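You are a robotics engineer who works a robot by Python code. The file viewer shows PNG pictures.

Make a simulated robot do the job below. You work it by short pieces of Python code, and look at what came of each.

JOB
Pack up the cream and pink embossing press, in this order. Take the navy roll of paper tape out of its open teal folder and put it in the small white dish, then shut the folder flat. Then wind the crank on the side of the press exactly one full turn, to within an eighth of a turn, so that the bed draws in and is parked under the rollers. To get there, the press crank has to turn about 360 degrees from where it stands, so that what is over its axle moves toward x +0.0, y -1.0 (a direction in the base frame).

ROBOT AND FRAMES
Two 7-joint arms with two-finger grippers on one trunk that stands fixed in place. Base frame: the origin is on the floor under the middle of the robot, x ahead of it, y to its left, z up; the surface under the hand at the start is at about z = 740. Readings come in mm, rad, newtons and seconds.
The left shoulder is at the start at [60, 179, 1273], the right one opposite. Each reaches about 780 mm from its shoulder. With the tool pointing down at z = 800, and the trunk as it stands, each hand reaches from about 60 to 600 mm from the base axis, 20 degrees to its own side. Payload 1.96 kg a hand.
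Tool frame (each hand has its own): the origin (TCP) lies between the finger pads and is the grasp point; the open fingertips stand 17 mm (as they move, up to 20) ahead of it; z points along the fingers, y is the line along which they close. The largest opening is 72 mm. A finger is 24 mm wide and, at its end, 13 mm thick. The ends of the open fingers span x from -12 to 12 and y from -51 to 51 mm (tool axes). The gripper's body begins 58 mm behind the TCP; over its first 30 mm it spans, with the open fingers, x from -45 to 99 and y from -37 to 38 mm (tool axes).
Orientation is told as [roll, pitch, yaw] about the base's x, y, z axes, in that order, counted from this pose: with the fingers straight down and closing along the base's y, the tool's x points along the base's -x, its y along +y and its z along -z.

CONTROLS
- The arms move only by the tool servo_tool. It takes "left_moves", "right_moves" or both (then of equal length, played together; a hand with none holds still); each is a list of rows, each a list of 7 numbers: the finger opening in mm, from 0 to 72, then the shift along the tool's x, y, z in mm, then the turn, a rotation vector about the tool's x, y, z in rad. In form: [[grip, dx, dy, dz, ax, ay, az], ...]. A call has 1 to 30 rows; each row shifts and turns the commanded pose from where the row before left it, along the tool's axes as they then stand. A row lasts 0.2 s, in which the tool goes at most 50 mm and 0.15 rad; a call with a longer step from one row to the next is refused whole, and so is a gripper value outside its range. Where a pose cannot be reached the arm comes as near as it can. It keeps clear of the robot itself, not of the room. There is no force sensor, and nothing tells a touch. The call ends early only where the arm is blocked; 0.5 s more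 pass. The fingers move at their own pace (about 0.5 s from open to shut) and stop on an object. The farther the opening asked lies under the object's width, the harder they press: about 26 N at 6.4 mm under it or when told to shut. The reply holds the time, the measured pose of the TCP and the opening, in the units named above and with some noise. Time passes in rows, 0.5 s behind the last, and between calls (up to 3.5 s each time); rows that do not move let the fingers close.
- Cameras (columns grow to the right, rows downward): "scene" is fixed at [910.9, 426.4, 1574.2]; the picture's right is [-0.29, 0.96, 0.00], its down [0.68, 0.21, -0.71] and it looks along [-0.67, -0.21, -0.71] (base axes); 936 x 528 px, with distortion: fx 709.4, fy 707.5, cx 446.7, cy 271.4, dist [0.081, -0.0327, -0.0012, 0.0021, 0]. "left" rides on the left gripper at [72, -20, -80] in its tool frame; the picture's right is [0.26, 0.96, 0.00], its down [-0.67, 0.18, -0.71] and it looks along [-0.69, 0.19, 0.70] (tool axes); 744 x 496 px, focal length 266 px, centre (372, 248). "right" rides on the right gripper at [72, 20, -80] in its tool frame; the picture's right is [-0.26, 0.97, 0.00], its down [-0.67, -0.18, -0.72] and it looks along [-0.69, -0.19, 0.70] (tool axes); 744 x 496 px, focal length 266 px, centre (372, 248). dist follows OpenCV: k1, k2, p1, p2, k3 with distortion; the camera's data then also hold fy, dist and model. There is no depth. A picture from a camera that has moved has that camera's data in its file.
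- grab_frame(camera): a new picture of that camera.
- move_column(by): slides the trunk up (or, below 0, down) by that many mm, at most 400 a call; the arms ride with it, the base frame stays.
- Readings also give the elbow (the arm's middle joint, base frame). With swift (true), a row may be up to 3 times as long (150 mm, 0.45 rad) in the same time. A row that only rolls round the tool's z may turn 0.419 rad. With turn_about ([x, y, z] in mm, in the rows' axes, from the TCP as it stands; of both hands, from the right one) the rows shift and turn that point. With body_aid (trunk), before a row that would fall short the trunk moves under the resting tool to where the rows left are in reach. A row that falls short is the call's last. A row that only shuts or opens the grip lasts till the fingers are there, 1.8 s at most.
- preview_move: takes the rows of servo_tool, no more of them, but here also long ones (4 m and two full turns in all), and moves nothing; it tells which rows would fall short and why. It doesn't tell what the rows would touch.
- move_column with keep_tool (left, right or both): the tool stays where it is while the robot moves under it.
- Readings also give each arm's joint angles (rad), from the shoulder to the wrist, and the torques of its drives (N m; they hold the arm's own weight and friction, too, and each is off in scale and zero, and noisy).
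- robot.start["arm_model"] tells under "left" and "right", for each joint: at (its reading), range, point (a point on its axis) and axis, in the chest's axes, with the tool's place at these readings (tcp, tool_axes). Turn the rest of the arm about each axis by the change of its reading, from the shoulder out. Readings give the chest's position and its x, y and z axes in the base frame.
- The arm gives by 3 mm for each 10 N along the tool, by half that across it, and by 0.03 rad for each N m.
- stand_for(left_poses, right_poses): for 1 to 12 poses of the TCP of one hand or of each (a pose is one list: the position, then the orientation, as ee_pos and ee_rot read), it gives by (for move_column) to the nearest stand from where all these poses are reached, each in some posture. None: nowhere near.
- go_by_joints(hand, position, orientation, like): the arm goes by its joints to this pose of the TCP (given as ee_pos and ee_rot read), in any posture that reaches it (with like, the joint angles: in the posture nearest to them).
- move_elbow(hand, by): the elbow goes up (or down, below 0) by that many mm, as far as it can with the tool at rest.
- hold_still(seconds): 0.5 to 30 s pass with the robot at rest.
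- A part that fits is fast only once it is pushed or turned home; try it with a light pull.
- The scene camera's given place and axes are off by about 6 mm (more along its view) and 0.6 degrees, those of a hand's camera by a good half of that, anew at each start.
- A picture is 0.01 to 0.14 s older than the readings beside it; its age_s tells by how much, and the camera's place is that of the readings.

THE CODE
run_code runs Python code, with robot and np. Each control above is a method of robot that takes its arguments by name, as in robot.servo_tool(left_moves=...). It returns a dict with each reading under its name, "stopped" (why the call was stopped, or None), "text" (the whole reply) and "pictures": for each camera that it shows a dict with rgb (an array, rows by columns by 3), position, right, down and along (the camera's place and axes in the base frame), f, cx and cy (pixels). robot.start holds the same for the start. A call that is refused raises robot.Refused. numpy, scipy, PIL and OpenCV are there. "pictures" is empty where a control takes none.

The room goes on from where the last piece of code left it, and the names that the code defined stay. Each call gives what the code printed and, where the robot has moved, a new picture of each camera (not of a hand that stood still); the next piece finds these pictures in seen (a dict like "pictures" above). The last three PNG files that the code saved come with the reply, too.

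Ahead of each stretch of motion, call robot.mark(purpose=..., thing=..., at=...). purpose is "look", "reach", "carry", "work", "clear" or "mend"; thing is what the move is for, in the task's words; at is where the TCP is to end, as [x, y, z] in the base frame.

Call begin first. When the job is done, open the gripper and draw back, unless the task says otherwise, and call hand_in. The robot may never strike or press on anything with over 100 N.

Request:
begin()

```text
The code runs in /workdir/runs/start0.
time: 0.0
left_ee_pos: [364.2, 435.5, 1161.3]
left_ee_rot: [0.0, 0.001, -0.001]
left_width: 71.9
left_joint angles: [0.668, 0.361, -0.037, 1.868, 0.016, 0.913, -0.712]
left_joint torques: [0.24, -11.02, -0.9, -4.47, -0.15, -0.14, 0.04]
left_elbow: [159.0, 259.3, 1513.1]
right_ee_pos: [339.4, 23.5, 1196.1]
right_ee_rot: [-0.002, 0.003, 0.0]
right_width: 71.9
right_joint angles: [-0.475, 0.126, 0.162, 2.058, -0.024, 0.96, 0.649]
right_joint torques: [-0.16, -7.52, 0.61, -5.44, 0.02, 0.1, 0.03]
right_elbow: [119.1, -142.1, 1538.2]
trunk travel left (down, up): [-818.0, 172.0]
chest position: [1.4, 0.7, 1273.5]
chest axes: [[1.0, 0.0, -0.0011], [0.0, 1.0, -0.0011], [0.0011, 0.0011, 1.0]]
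at 0 s; pictures: scene, right, left
```

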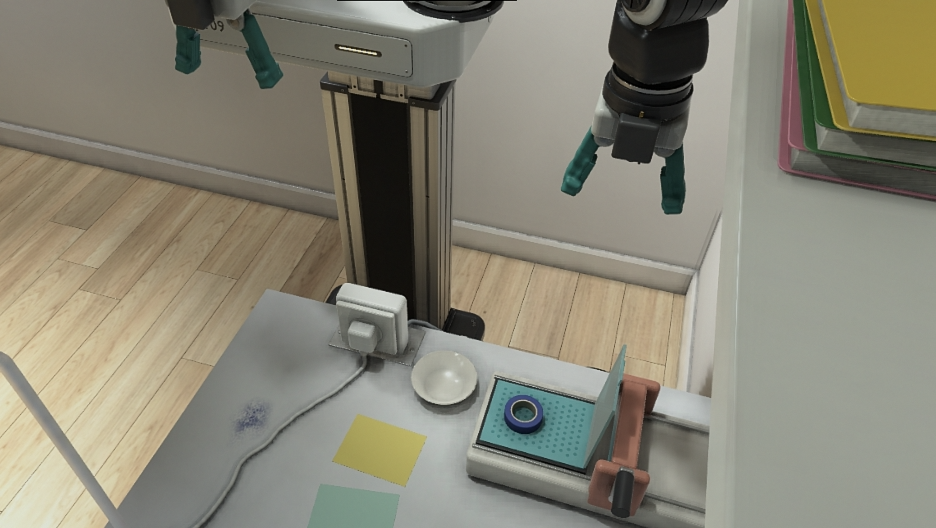

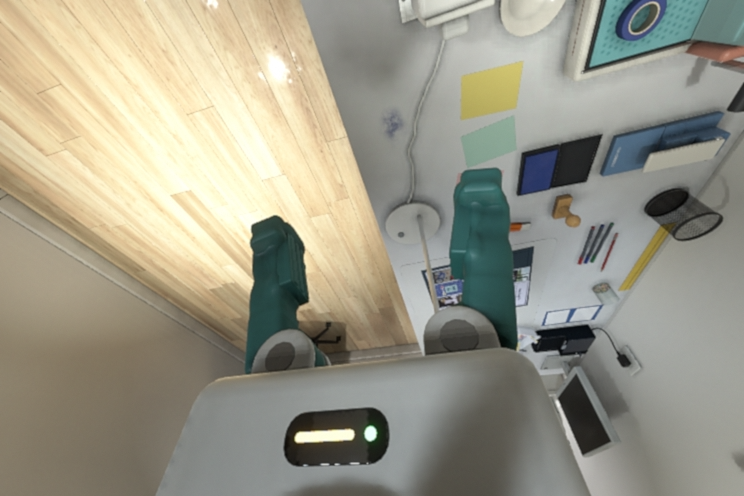

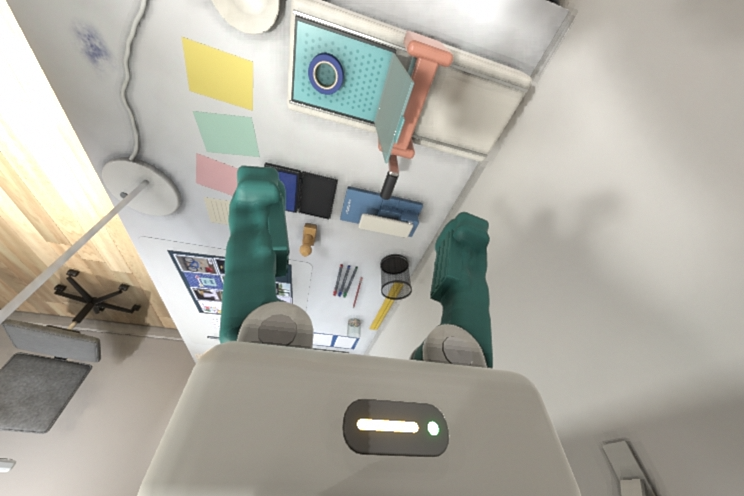

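```python
import numpy as np, cv2
from PIL import Image
S=robot.start
print(S.keys())
for k,v in S['pictures'].items():
    print(k,{a:(b if a!='rgb' else b.shape) for a,b in v.items()})
print(S['arm_model'])
def crop(pic,box,s,name):
    im=Image.fromarray(pic['rgb']).crop(box); im=im.resize((im.width*s,im.height*s),Image.BICUBIC); im.save(name)
crop(S['pictures']['scene'],(400,320,740,528),4,'a.png')
crop(S['pictures']['left'],(200,0,560,260),4,'b.png')
crop(S['pictures']['right'],(480,0,744,200),5,'c.png')
```

```text
dict_keys(['stopped', 'text', 'time', 'left_ee_pos', 'left_ee_rot', 'left_width', 'left_joint angles', 'left_joint torques', 'left_elbow', 'right_ee_pos', 'right_ee_rot', 'right_width', 'right_joint angles', 'right_joint torques', 'right_elbow', 'trunk travel left (down, up)', 'chest position', 'chest axes', 'pictures', 'arm_model'])
scene {'position': array([ 910.9,  426.4, 1574.2]), 'right': array([-0.2941,  0.9558,  0.    ]), 'down': array([ 0.6774,  0.2084, -0.7055]), 'along': array([-0.6743, -0.2075, -0.7087]), 'f': 709.4, 'cx': 446.7, 'cy': 271.4, 'fy': 707.5, 'dist': array([ 0.081 , -0.0327, -0.0012,  0.0021,  0.    ]), 'model': 'radial', 'age_s': 0.095, 'rgb': (528, 936, 3)}
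right {'position': array([ 268. ,   44. , 1276.9]), 'right': array([ 0.2621,  0.965 , -0.0016]), 'down': array([ 0.6755, -0.1823,  0.7144]), 'along': array([ 0.6892, -0.1883, -0.6997]), 'f': 266.5, 'cx': 372.0, 'cy': 248.0, 'age_s': 0.037, 'rgb': (496, 744, 3)}
left {'position': array([ 292.6,  416.9, 1239.7]), 'right': array([-2.627e-01,  9.649e-01, -7.000e-04]), 'down': array([0.6746, 0.1842, 0.7149]), 'along': array([ 0.6899,  0.1873, -0.6993]), 'f': 266.5, 'cx': 372.0, 'cy': 248.0, 'age_s': 0.051, 'rgb': (496, 744, 3)}
{'left': {'at': [0.66811, 0.36216, -0.03665, 1.86698, 0.01641, 0.91246, -0.71227], 'range': [[-2.25147, 2.25147], [-0.31416, 2.70526], [-2.56563, 2.56563], [0.03491, 2.56563], [-2.86234, 2.86234], [-2.00713, 0.95993], [-3.00197, 3.00197]], 'point': [[58.7, 177.2, -99.3], [58.6, 177.1, 0.7], [81.0, 194.8, 76.4], [157.9, 257.1, 241.1], [234.3, 322.3, 207.3], [361.9, 432.6, 77.4], [362.0, 432.7, 7.4]], 'axis': [[-0.0011, -0.0011, 1.0], [-0.6195, 0.785, 0.0002], [-0.277, -0.2184, -0.9357], [-0.646, 0.7632, 0.0131], [-0.5995, -0.5179, 0.6102], [-0.6537, 0.7568, 0.0001], [-0.0015, -0.0014, 1.0]], 'slides': [False, False, False, False, False, False, False], 'tcp': [362.2, 432.8, -110.6], 'tool_axes': [[-1.0, -0.0002, -0.0015], [-0.0002, 1.0, 0.0014], [0.0015, 0.0014, -1.0]]}, 'right': {'at': [-0.47403, 0.12566, 0.16197, 2.05844, -0.02513, 0.95923, 0.64891], 'range': [[-2.25147, 2.25147], [-0.31416, 2.70526], [-2.56563, 2.56563], [0.03491, 2.56563], [-2.86234, 2.86234], [-2.00713, 0.95993], [-3.00197, 3.00197]], 'point': [[58.7, -179.9, -99.7], [58.6, -180.0, 0.3], [67.5, -175.4, 80.6], [115.9, -144.4, 263.9], [197.6, -83.5, 234.8], [336.6, 21.9, 112.9], [336.7, 22.0, 42.9]], 'axis': [[0.0011, 0.0011, -1.0], [-0.4564, 0.8898, 0.0005], [0.1104, 0.0561, 0.9923],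 [-0.5928, 0.8051, 0.0204], [0.653, 0.4954, -0.5728], [-0.6045, 0.7966, -0.0001], [0.0013, 0.0008, -1.0]], 'slides': [False, False, False, False, False, False, False], 'tcp': [336.9, 22.1, -75.1], 'tool_axes': [[-1.0, -0.0002, -0.0013], [-0.0002, 1.0, 0.0008], [0.0013, 0.0008, -1.0]]}}
at 0 s; pictures: a.png, b.png, c.png
```

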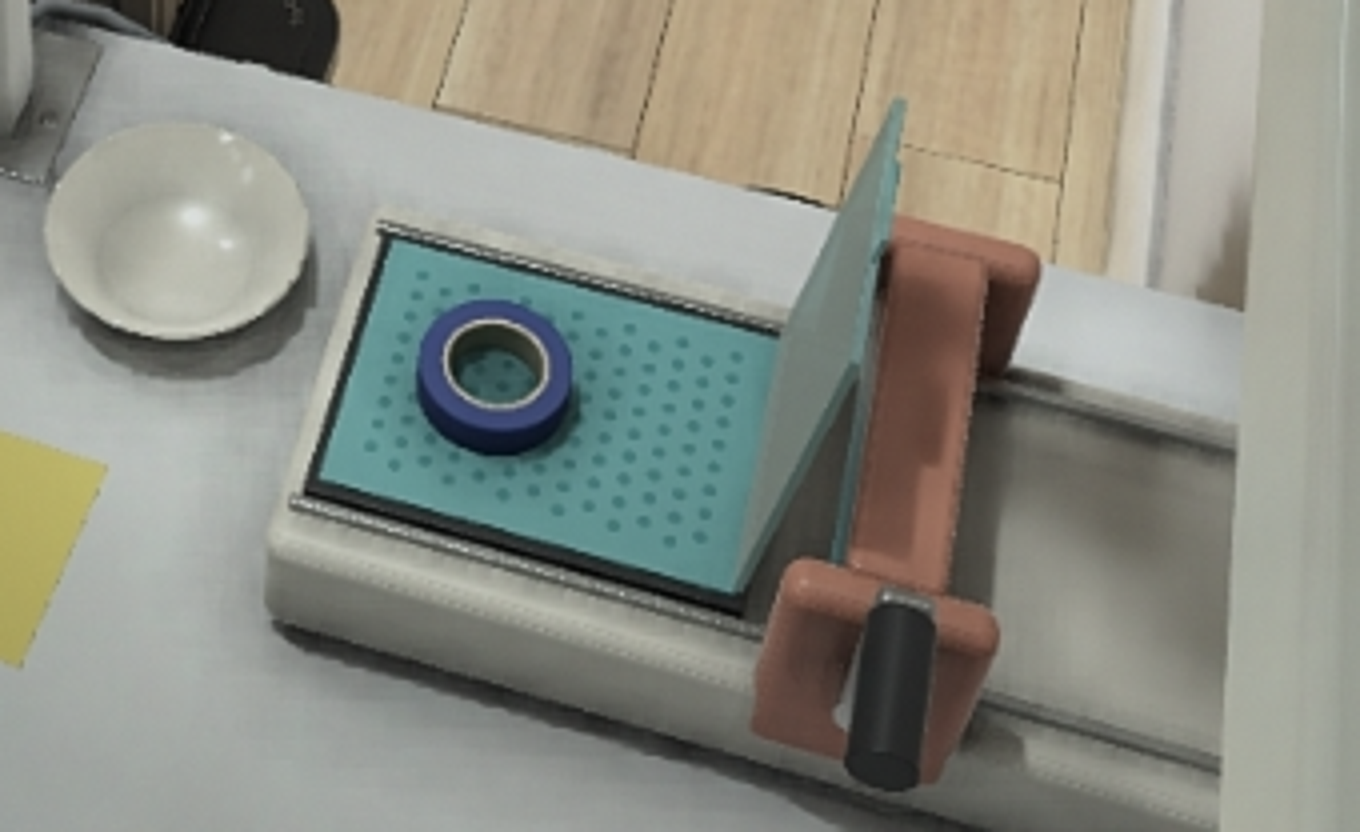

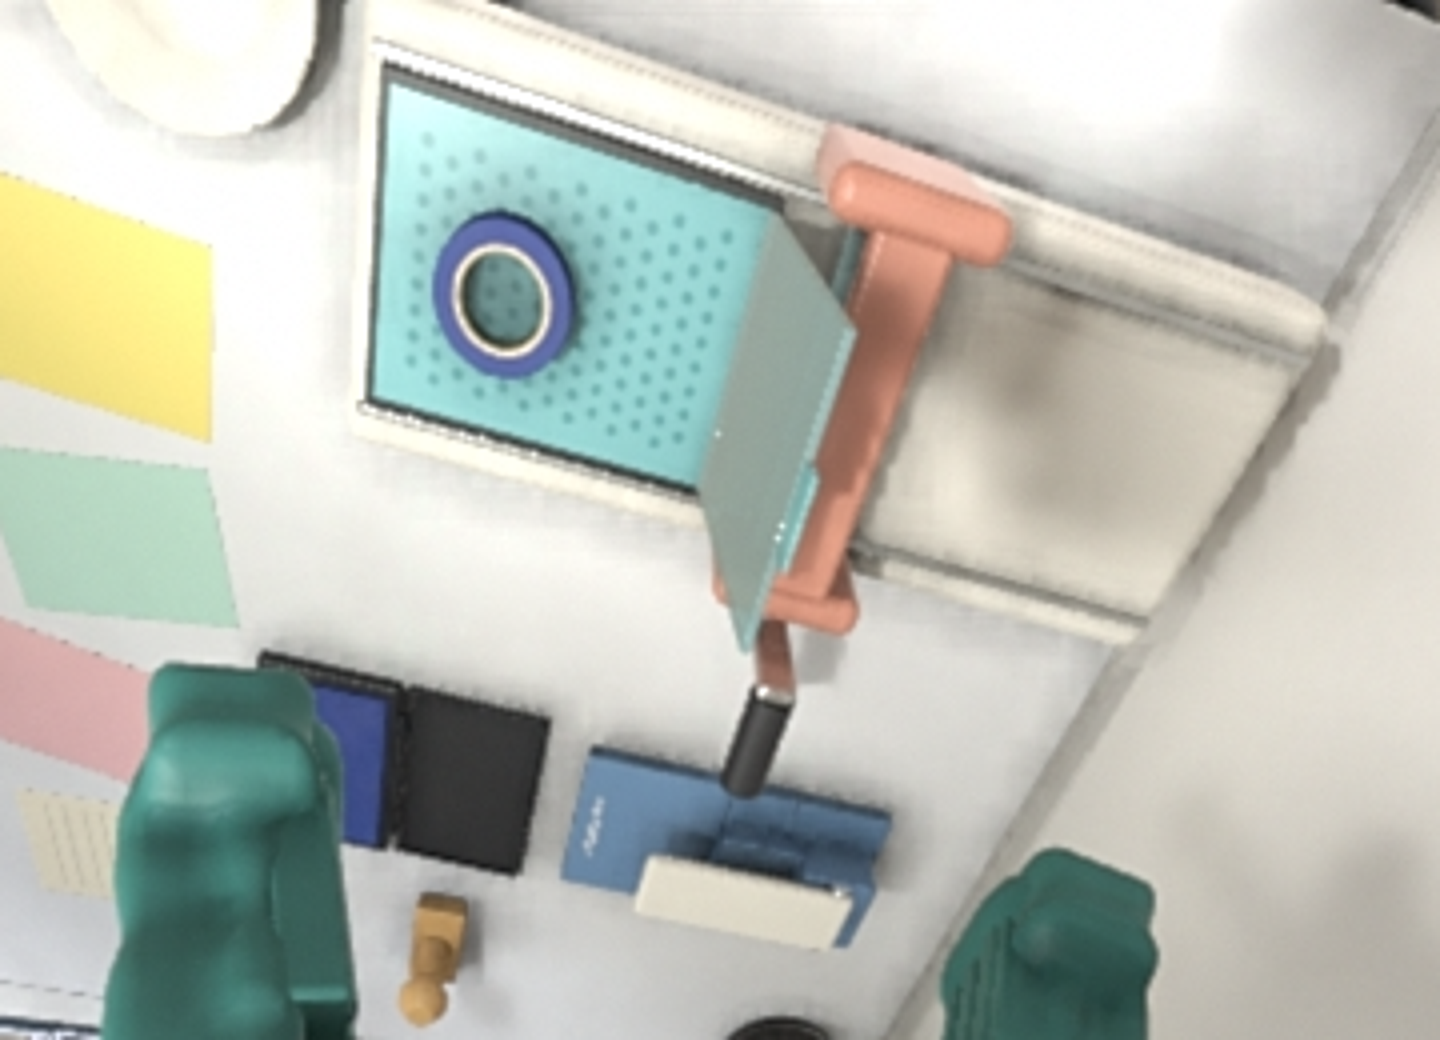

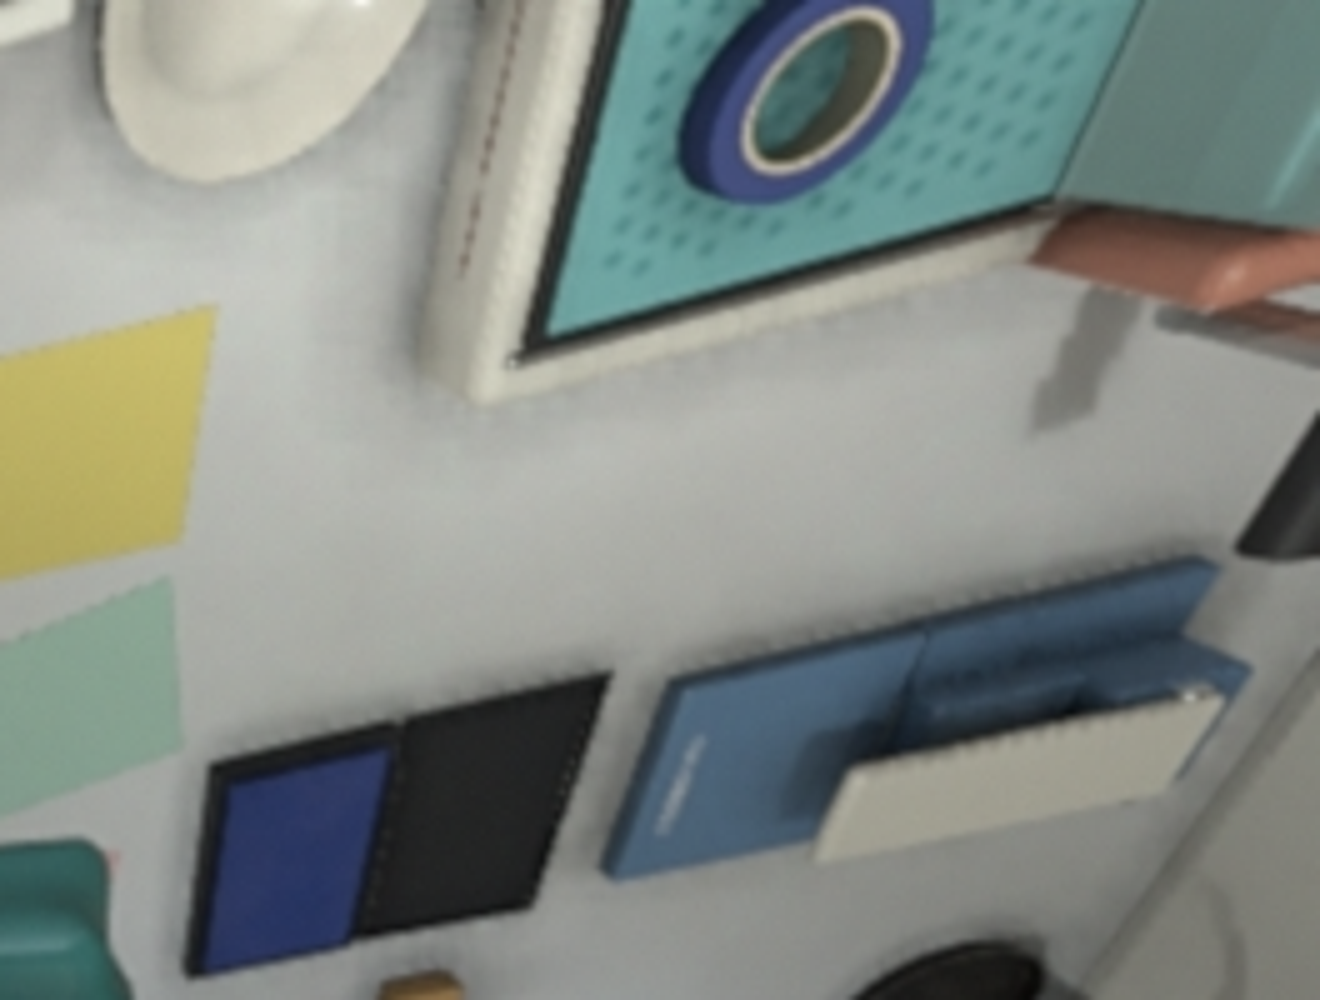

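```python
def ray(p,uv):
    u,v=uv
    if 'dist' in p and p.get('dist') is not None:
        K=np.array([[p['f'],0,p['cx']],[0,p.get('fy',p['f']),p['cy']],[0,0,1]])
        x,y=cv2.undistortPoints(np.array([[[u,v]]],float),K,np.array(p['dist'],float))[0,0]
    else:
        x=(u-p['cx'])/p['f'];y=(v-p['cy'])/p['f']
    d=x*np.array(p['right'])+y*np.array(p['down'])+np.array(p['along'])
    return np.array(p['position'],float),d/np.linalg.norm(d)
def proj(p,X):
    X=np.atleast_2d(np.array(X,float))-np.array(p['position'])
    c=np.stack([X@np.array(p['right']),X@np.array(p['down']),X@np.array(p['along'])],1)
    if 'dist' in p and p.get('dist') is not None:
        K=np.array([[p['f'],0,p['cx']],[0,p.get('fy',p['f']),p['cy']],[0,0,1]])
        return cv2.projectPoints(c,np.zeros(3),np.zeros(3),K,np.array(p['dist'],float))[0][:,0]
    return np.stack([p['cx']+p['f']*c[:,0]/c[:,2],p['cy']+p['f']*c[:,1]/c[:,2]],1)
def tri(*obs):
    A=np.zeros((3,3));b=np.zeros(3);R=[]
    for p,uv in obs:
        o,d=ray(p,uv);M=np.eye(3)-np.outer(d,d);A+=M;b+=M@o;R.append((o,M))
    X=np.linalg.solve(A,b)
    return X.round(1),[round(float(np.linalg.norm(M@(X-o))),1) for o,M in R]
def onz(p,uv,z):
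    o,d=ray(p,uv);return (o+d*(z-o[2])/d[2]).round(1)
def onplane(p,uv,ax,val):
    o,d=ray(p,uv);return (o+d*(val-o[ax])/d[ax]).round(1)
P0=S['pictures'];sc=P0['scene'];L0=P0['left'];R0=P0['right']
a=lambda x,y:(sc,(400+x/4-.5,320+y/4-.5))
b=lambda x,y:(L0,(200+x/4-.5,y/4-.5))
c=lambda x,y:(R0,(480+x/5-.5,y/5-.5))
print('tape top',tri(a(495,363),b(503,299),c(822,90)))
print('fold near -y',tri(a(318,480),b(372,398),c(548,335)))
print('fold far -y',tri(a(392,239),b(388,80)))
print('hinge +x',tri(a(735,590),b(698,487),c(1058,197)))
print('hinge -x',tri(a(778,337),b(775,212)))
print('lid top +x',tri(a(858,367),b(747,650)))
print('lid top -x',tri(a(900,100),b(853,330)))
print('handle end',tri(a(882,762),b(742,785)))
print('handle root',tri(a(906,600),b(774,695)))
print('yellow',tri(a(106,466),b(212,245)), tri(a(21,667),b(211,441),c(183,540)),tri(a(106,466),b(212,245),c(216,305)))
print('tab', tri(a(897,163),b(816,468)),tri(a(880,255),b(783,575)))
```

```text
tape top (array([398.8, 374.9, 818.4]), [5.7, 5.2, 1.5])
fold near -y (array([446.6, 331.1, 803.2]), [5.9, 5.1, 2.2])
fold far -y (array([353.9, 330.6, 805.4]), [5.5, 5.5])
hinge +x (array([445.6, 457.9, 805.5]), [4.5, 3.7, 1.2])
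hinge -x (array([354.4, 457.3, 807.7]), [5.1, 5.1])
lid top +x (array([445.7, 473.2, 929.2]), [3.5, 3.5])
lid top -x (array([354.2, 472.3, 933.7]), [3.4, 3.4])
handle end (array([527.1, 498.2, 878.4]), [3.9, 3.9])
handle root (array([482.6, 497.4, 883.7]), [3.1, 3.1])
yellow (array([429.6, 255.7, 745.7]), [6.8, 6.8]) (array([503.8, 253.5, 745.7]), [7.6, 5.4, 2.9]) (array([428.9, 256.6, 746.7]), [7.5, 6.3, 1.9])
tab (array([384.9, 473.3, 942.5]), [3.0, 3.0]) (array([415.6, 473.8, 940.1]), [3.9, 3.9])
at 0 s; pictures: none, as the robot has not moved
```

```python
def avg(cam,n=6):
    fs=[robot.grab_frame(camera=cam) for i in range(n)]
    ps=[f['pictures'][cam] for f in fs]
    p=dict(ps[-1]); p['rgb']=np.mean([q['rgb'].astype(float) for q in ps],0).round().astype(np.uint8)
    for k in ['position','right','down','along']: p[k]=np.mean([q[k] for q in ps],0)
    p['_r']=fs[-1]
    return p
scA=avg('scene');LA=avg('left');RA=avg('right')
print(LA['_r']['text'])
for p in (LA,RA): print({k:p[k] for k in ['position','right','down','along']})
crop(scA,(0,0,936,528),2,'a.png');crop(LA,(0,0,744,496),2,'b.png');crop(RA,(0,0,744,496),2,'c.png')
```

```text
taken
{'position': array([ 292.6,  416.9, 1239.7]), 'right': array([-2.627e-01,  9.649e-01, -7.000e-04]), 'down': array([0.6746, 0.1842, 0.7149]), 'along': array([ 0.6899,  0.1873, -0.6993])}
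{'position': array([ 268. ,   44. , 1276.9]), 'right': array([ 0.2621,  0.965 , -0.0016]), 'down': array([ 0.6755, -0.1823,  0.7144]), 'along': array([ 0.6892, -0.1883, -0.6997])}
at 0 s; pictures: a.png, b.png, c.png
```

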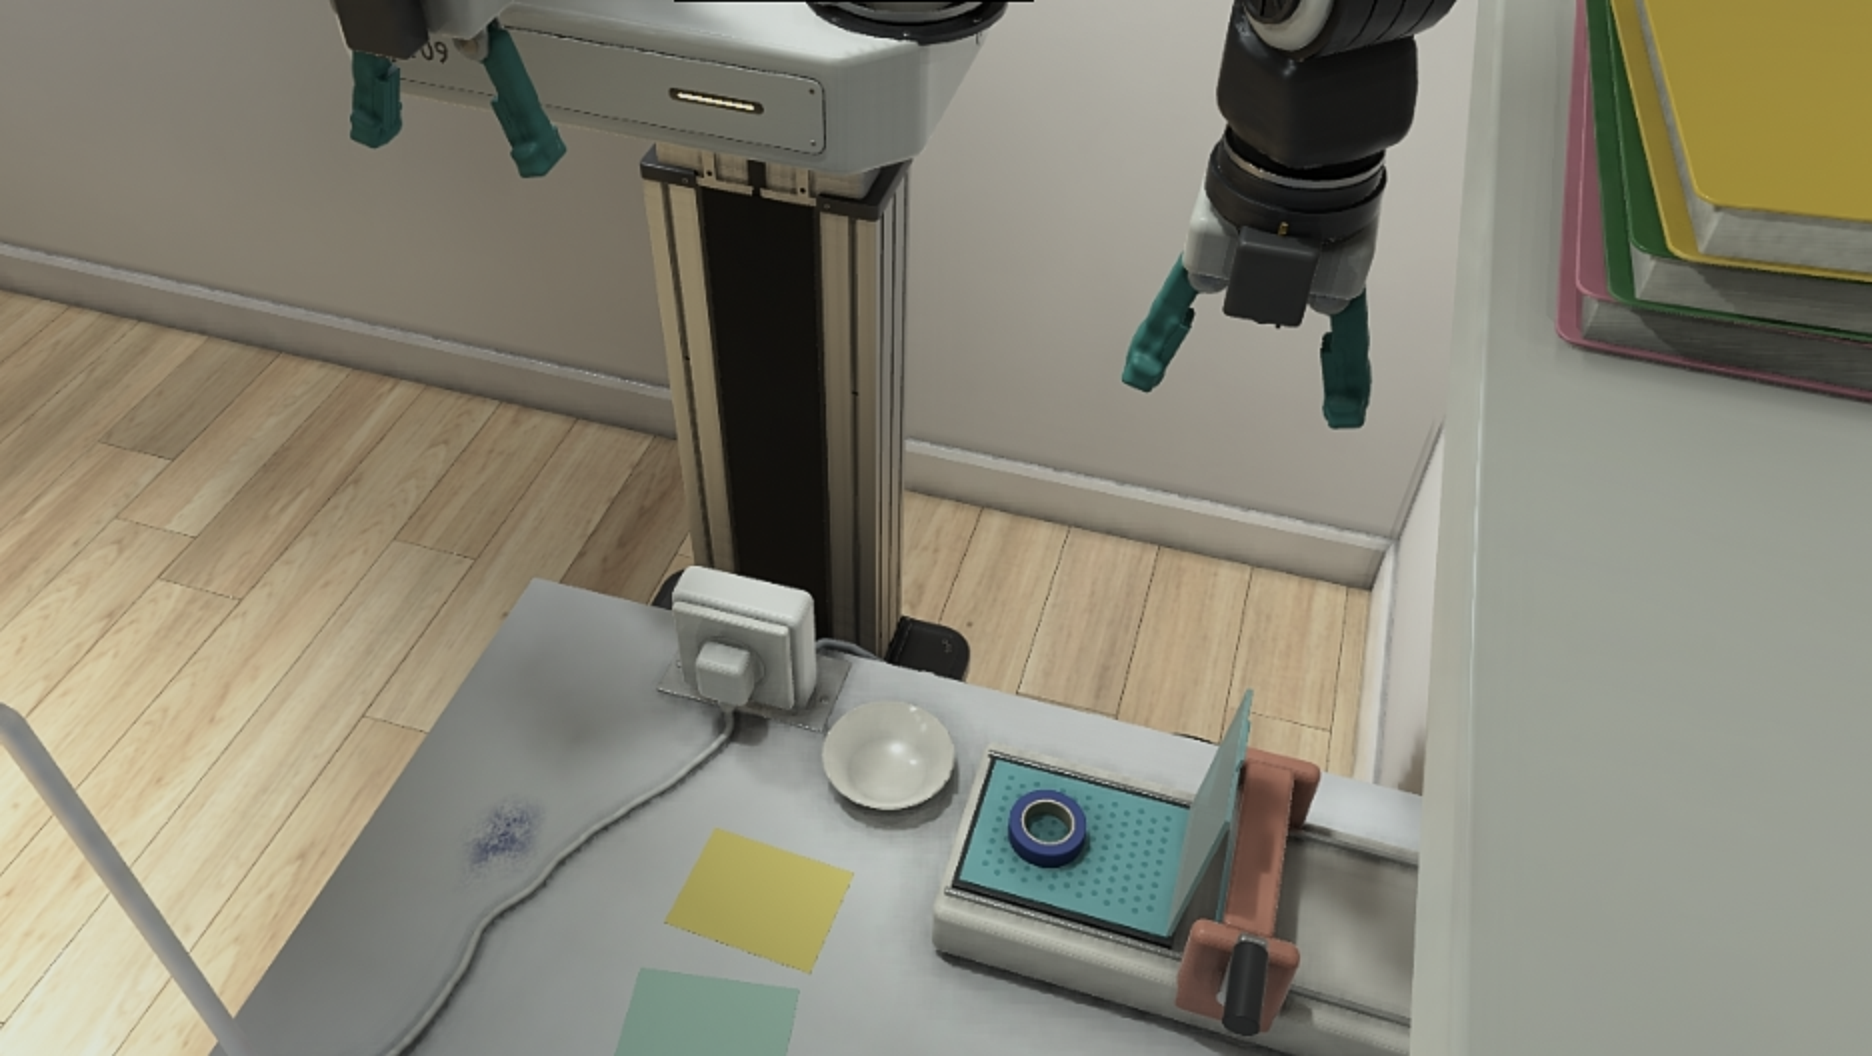

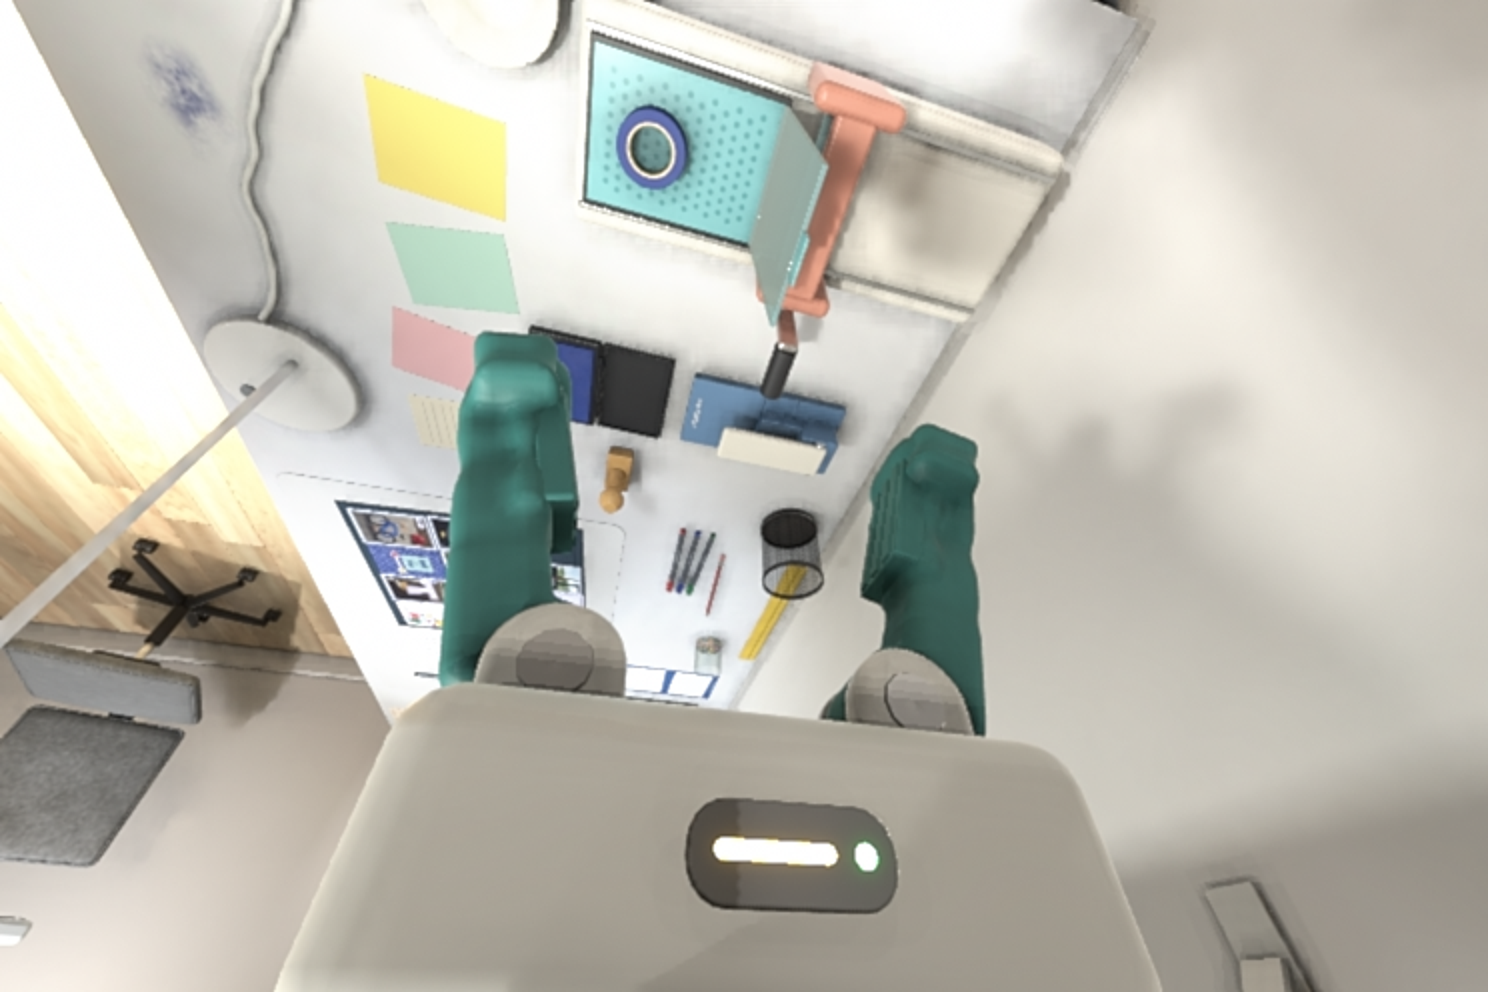

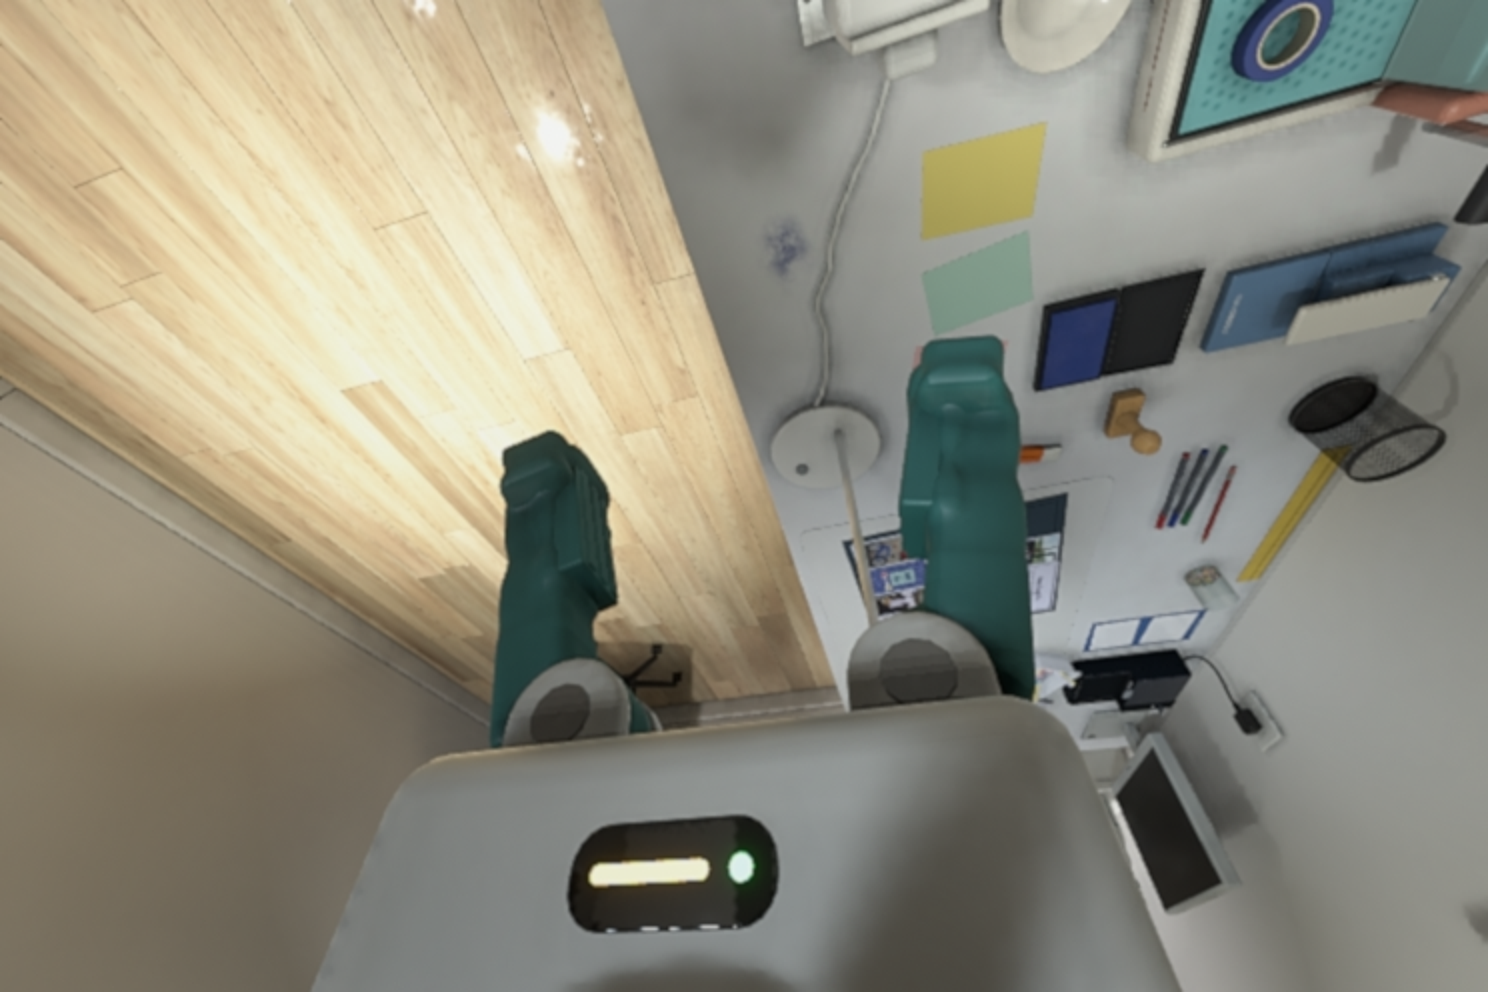

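```python
from PIL import ImageDraw
def zoom(pic,box,s,name,pts=None,step=10,gamma=1.0):
    rgb=pic['rgb']
    if gamma!=1: rgb=(255*(rgb/255.)**gamma).astype(np.uint8)
    im=Image.fromarray(rgb).crop(box); im=im.resize((im.width*s,im.height*s),Image.BICUBIC)
    d=ImageDraw.Draw(im)
    for u in range((box[0]//step+1)*step,box[2],step):
        x=(u-box[0]+.5)*s; d.line([x,0,x,8],fill='red'); d.text((x+2,8),str(u),fill='red')
    for v in range((box[1]//step+1)*step,box[3],step):
        y=(v-box[1]+.5)*s; d.line([0,y,8,y],fill='red'); d.text((10,y-5),str(v),fill='red')
    if pts is not None:
        for u,v in pts:
            x=(u-box[0]+.5)*s;y=(v-box[1]+.5)*s; d.ellipse([x-2,y-2,x+2,y+2],fill='yellow',outline='red')
    if name: im.save(name)
    return im
zoom(scA,(560,420,690,528),10,'a.png',gamma=.7)
zoom(LA,(350,110,450,210),10,'b.png')
tips=[[364.2+dx,435.5+dy,1161.3-17] for dx in(-12,12) for dy in (-51,-38,38,51)]
zoom(scA,(540,140,710,230),8,'c.png',pts=proj(scA,tips))
```

```text
at 0 s; pictures: a.png, b.png, c.png
```

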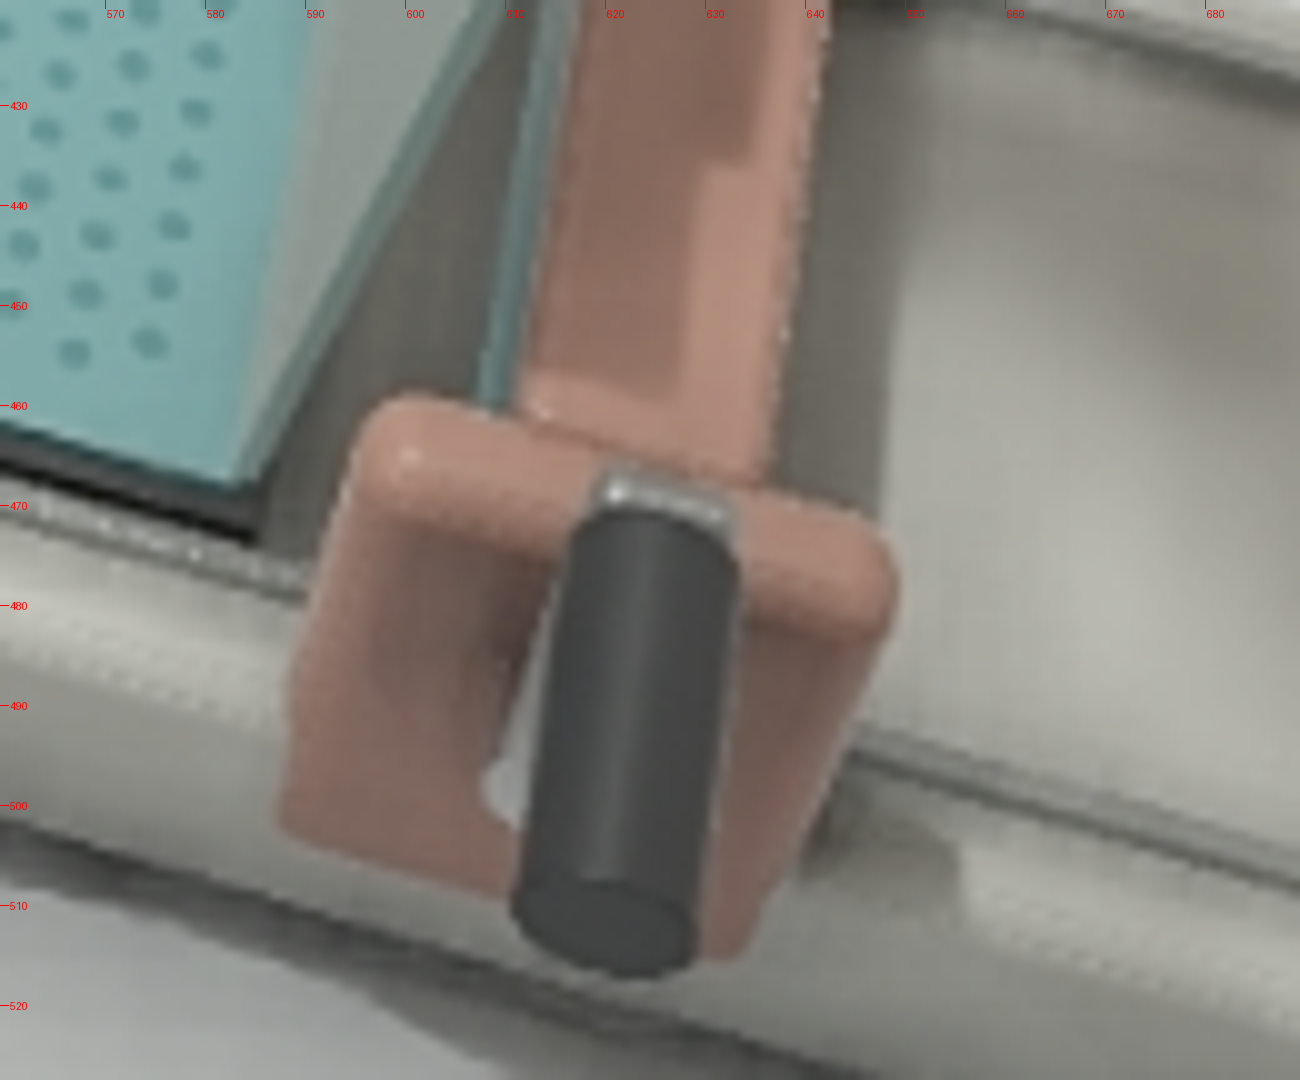

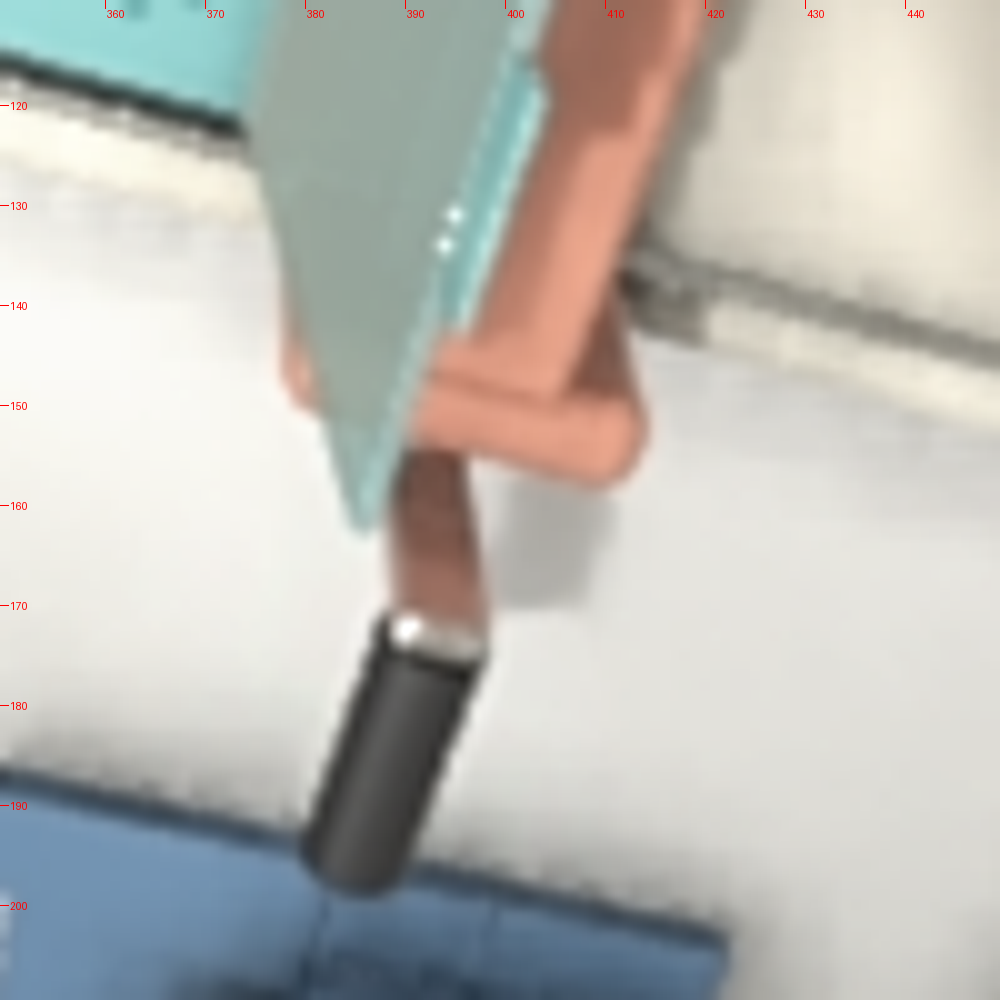

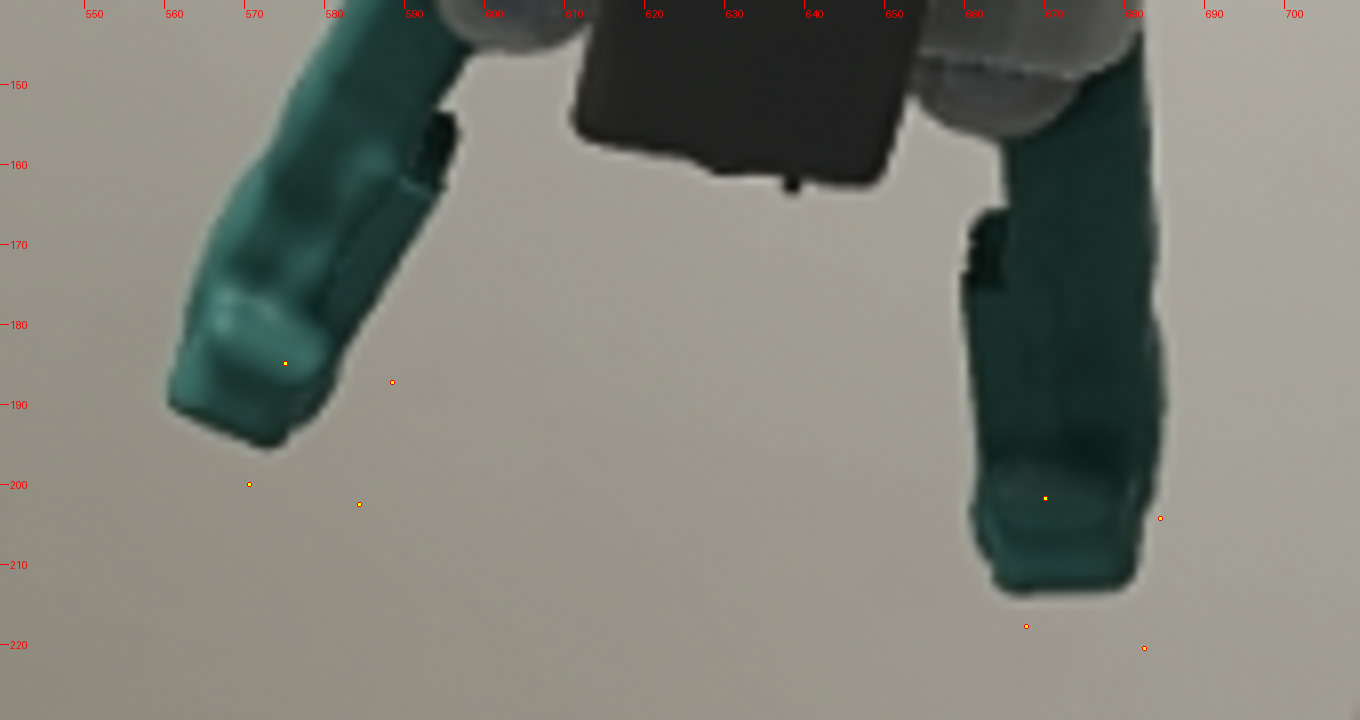

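```python
from scipy.ndimage import map_coordinates, gaussian_filter
from scipy.optimize import least_squares
from scipy.spatial.transform import Rotation as Rot
def edgepts(pic,p,q,w=3,lo=.12,hi=.88,n=25):
    im=pic['rgb'].astype(float);p=np.array(p,float);q=np.array(q,float)
    t=(q-p)/np.linalg.norm(q-p);nn=np.array([-t[1],t[0]]);ss=np.arange(-w,w+.01,.25);out=[]
    for f in np.linspace(lo,hi,n):
        c0=p+(q-p)*f;P=c0+ss[:,None]*nn
        v=np.stack([map_coordinates(im[...,k],[P[:,1],P[:,0]],order=3,mode='nearest',prefilter=False) for k in range(3)],1)
        g=np.linalg.norm(np.gradient(v,axis=0),axis=1);i=g.argmax()
        j=slice(max(i-5,0),i+6);s=(ss[j]*g[j]**2).sum()/(g[j]**2).sum();out.append(c0+s*nn)
    return np.array(out)
def fitline(P):
    for it in range(2):
        m=P.mean(0);t=np.linalg.svd(P-m)[2][0];n=np.array([-t[1],t[0]]);r=(P-m)@n
        P=P[np.abs(r)<max(2*r.std(),.1)]
    return np.r_[n,-n@m]
def poly(pic,C,w=2.5):
    C=np.array(C,float);Ls=[fitline(edgepts(pic,C[i],C[(i+1)%len(C)],w)) for i in range(len(C))]
    o=[np.cross(Ls[i-1],Ls[i]) for i in range(len(C))];return np.array([x[:2]/x[2] for x in o])
h=lambda C:np.array(C)/2-.5
Ys=poly(scA,h([(716,828),(853,873),(811,973),(665,921)]))
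Yl=poly(LA,h([(364,74),(506,123),(506,221),(378,181)]))
Yr=poly(RA,h([(922,150),(1046,122),(1033,216),(921,239)]))
Gs=poly(scA,h([(641,968),(799,989),(786,1050),(617,1050)]))[:2]
Gl=poly(LA,h([(386,222),(504,234),(519,314),(414,303)]))
Gr=poly(RA,h([(921,272),(1028,231),(1033,299),(934,334)]))
print(Ys,Yl,Yr,Gs,Gl,Gr)
Fs=poly(scA,h([(996,760),(1190,808),(1168,935),(959,880)]),1.5)
Fl=poly(LA,h([(594,40),(787,106),(749,243),(586,199)]),1.5)
print(Fs,Fl)
# dots of the folder
def dots(pic,box):
    g=pic['rgb'].astype(float).sum(2);d=gaussian_filter(g,.8)-gaussian_filter(g,2.5)
    from scipy.ndimage import minimum_filter
    m=(d==minimum_filter(d,4))&(d<-6);out=[]
    for v,u in zip(*np.nonzero(m)):
        if cv2.pointPolygonTest(np.float32(box),(float(u),float(v)),True)>3:
            du=.5*(d[v,u-1]-d[v,u+1])/(d[v,u-1]-2*d[v,u]+d[v,u+1]);dv=.5*(d[v-1,u]-d[v+1,u])/(d[v-1,u]-2*d[v,u]+d[v+1,u])
            out.append((u+du,v+dv))
    return np.array(out)
Ds=dots(scA,Fs);Dl=dots(LA,Fl)
zoom(scA,(460,360,620,490),8,'a.png',pts=np.r_[Ds,Fs]);zoom(LA,(280,0,420,140),8,'b.png',pts=np.r_[Dl,Fl])
tipsR=[[339.4+dx,23.5+dy,1196.1-17] for dx in(-12,12) for dy in (-51,-38,38,51)]
zoom(scA,(150,10,320,110),8,'c.png',pts=proj(scA,tipsR))
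```

```text
[[357.00959808 413.2304507 ]
 [427.01074407 436.14649475]
 [404.57638237 486.74216551]
 [331.41006539 461.11114212]] [[181.06216075  35.87986342]
 [252.50300584  61.50576404]
 [252.41869921 110.44356621]
 [188.90549797  90.47296003]] [[460.73860318  75.37919697]
 [523.15557275  60.23659595]
 [515.69307398 107.80858607]
 [460.43632827 119.86847253]] [[319.60382022 483.11519653]
 [399.48876197 494.18510893]] [[191.76518966 110.16431505]
 [251.73890235 116.55640436]
 [259.72743177 156.76819178]
 [206.52698768 151.74316965]] [[459.92827227 136.26119186]
 [513.99738447 114.00456373]
 [516.18967521 149.53419583]
 [466.7767464  168.03956913]]
[[497.89159592 378.68976299]
 [594.24584847 404.4464167 ]
 [582.457956   467.89396478]
 [478.93736711 439.05055357]] [[296.67993043  20.11758117]
 [392.20070446  51.91518092]
 [373.72836171 121.29449674]
 [290.7458636   98.0172193 ]]
at 0 s; pictures: a.png, b.png, c.png
```

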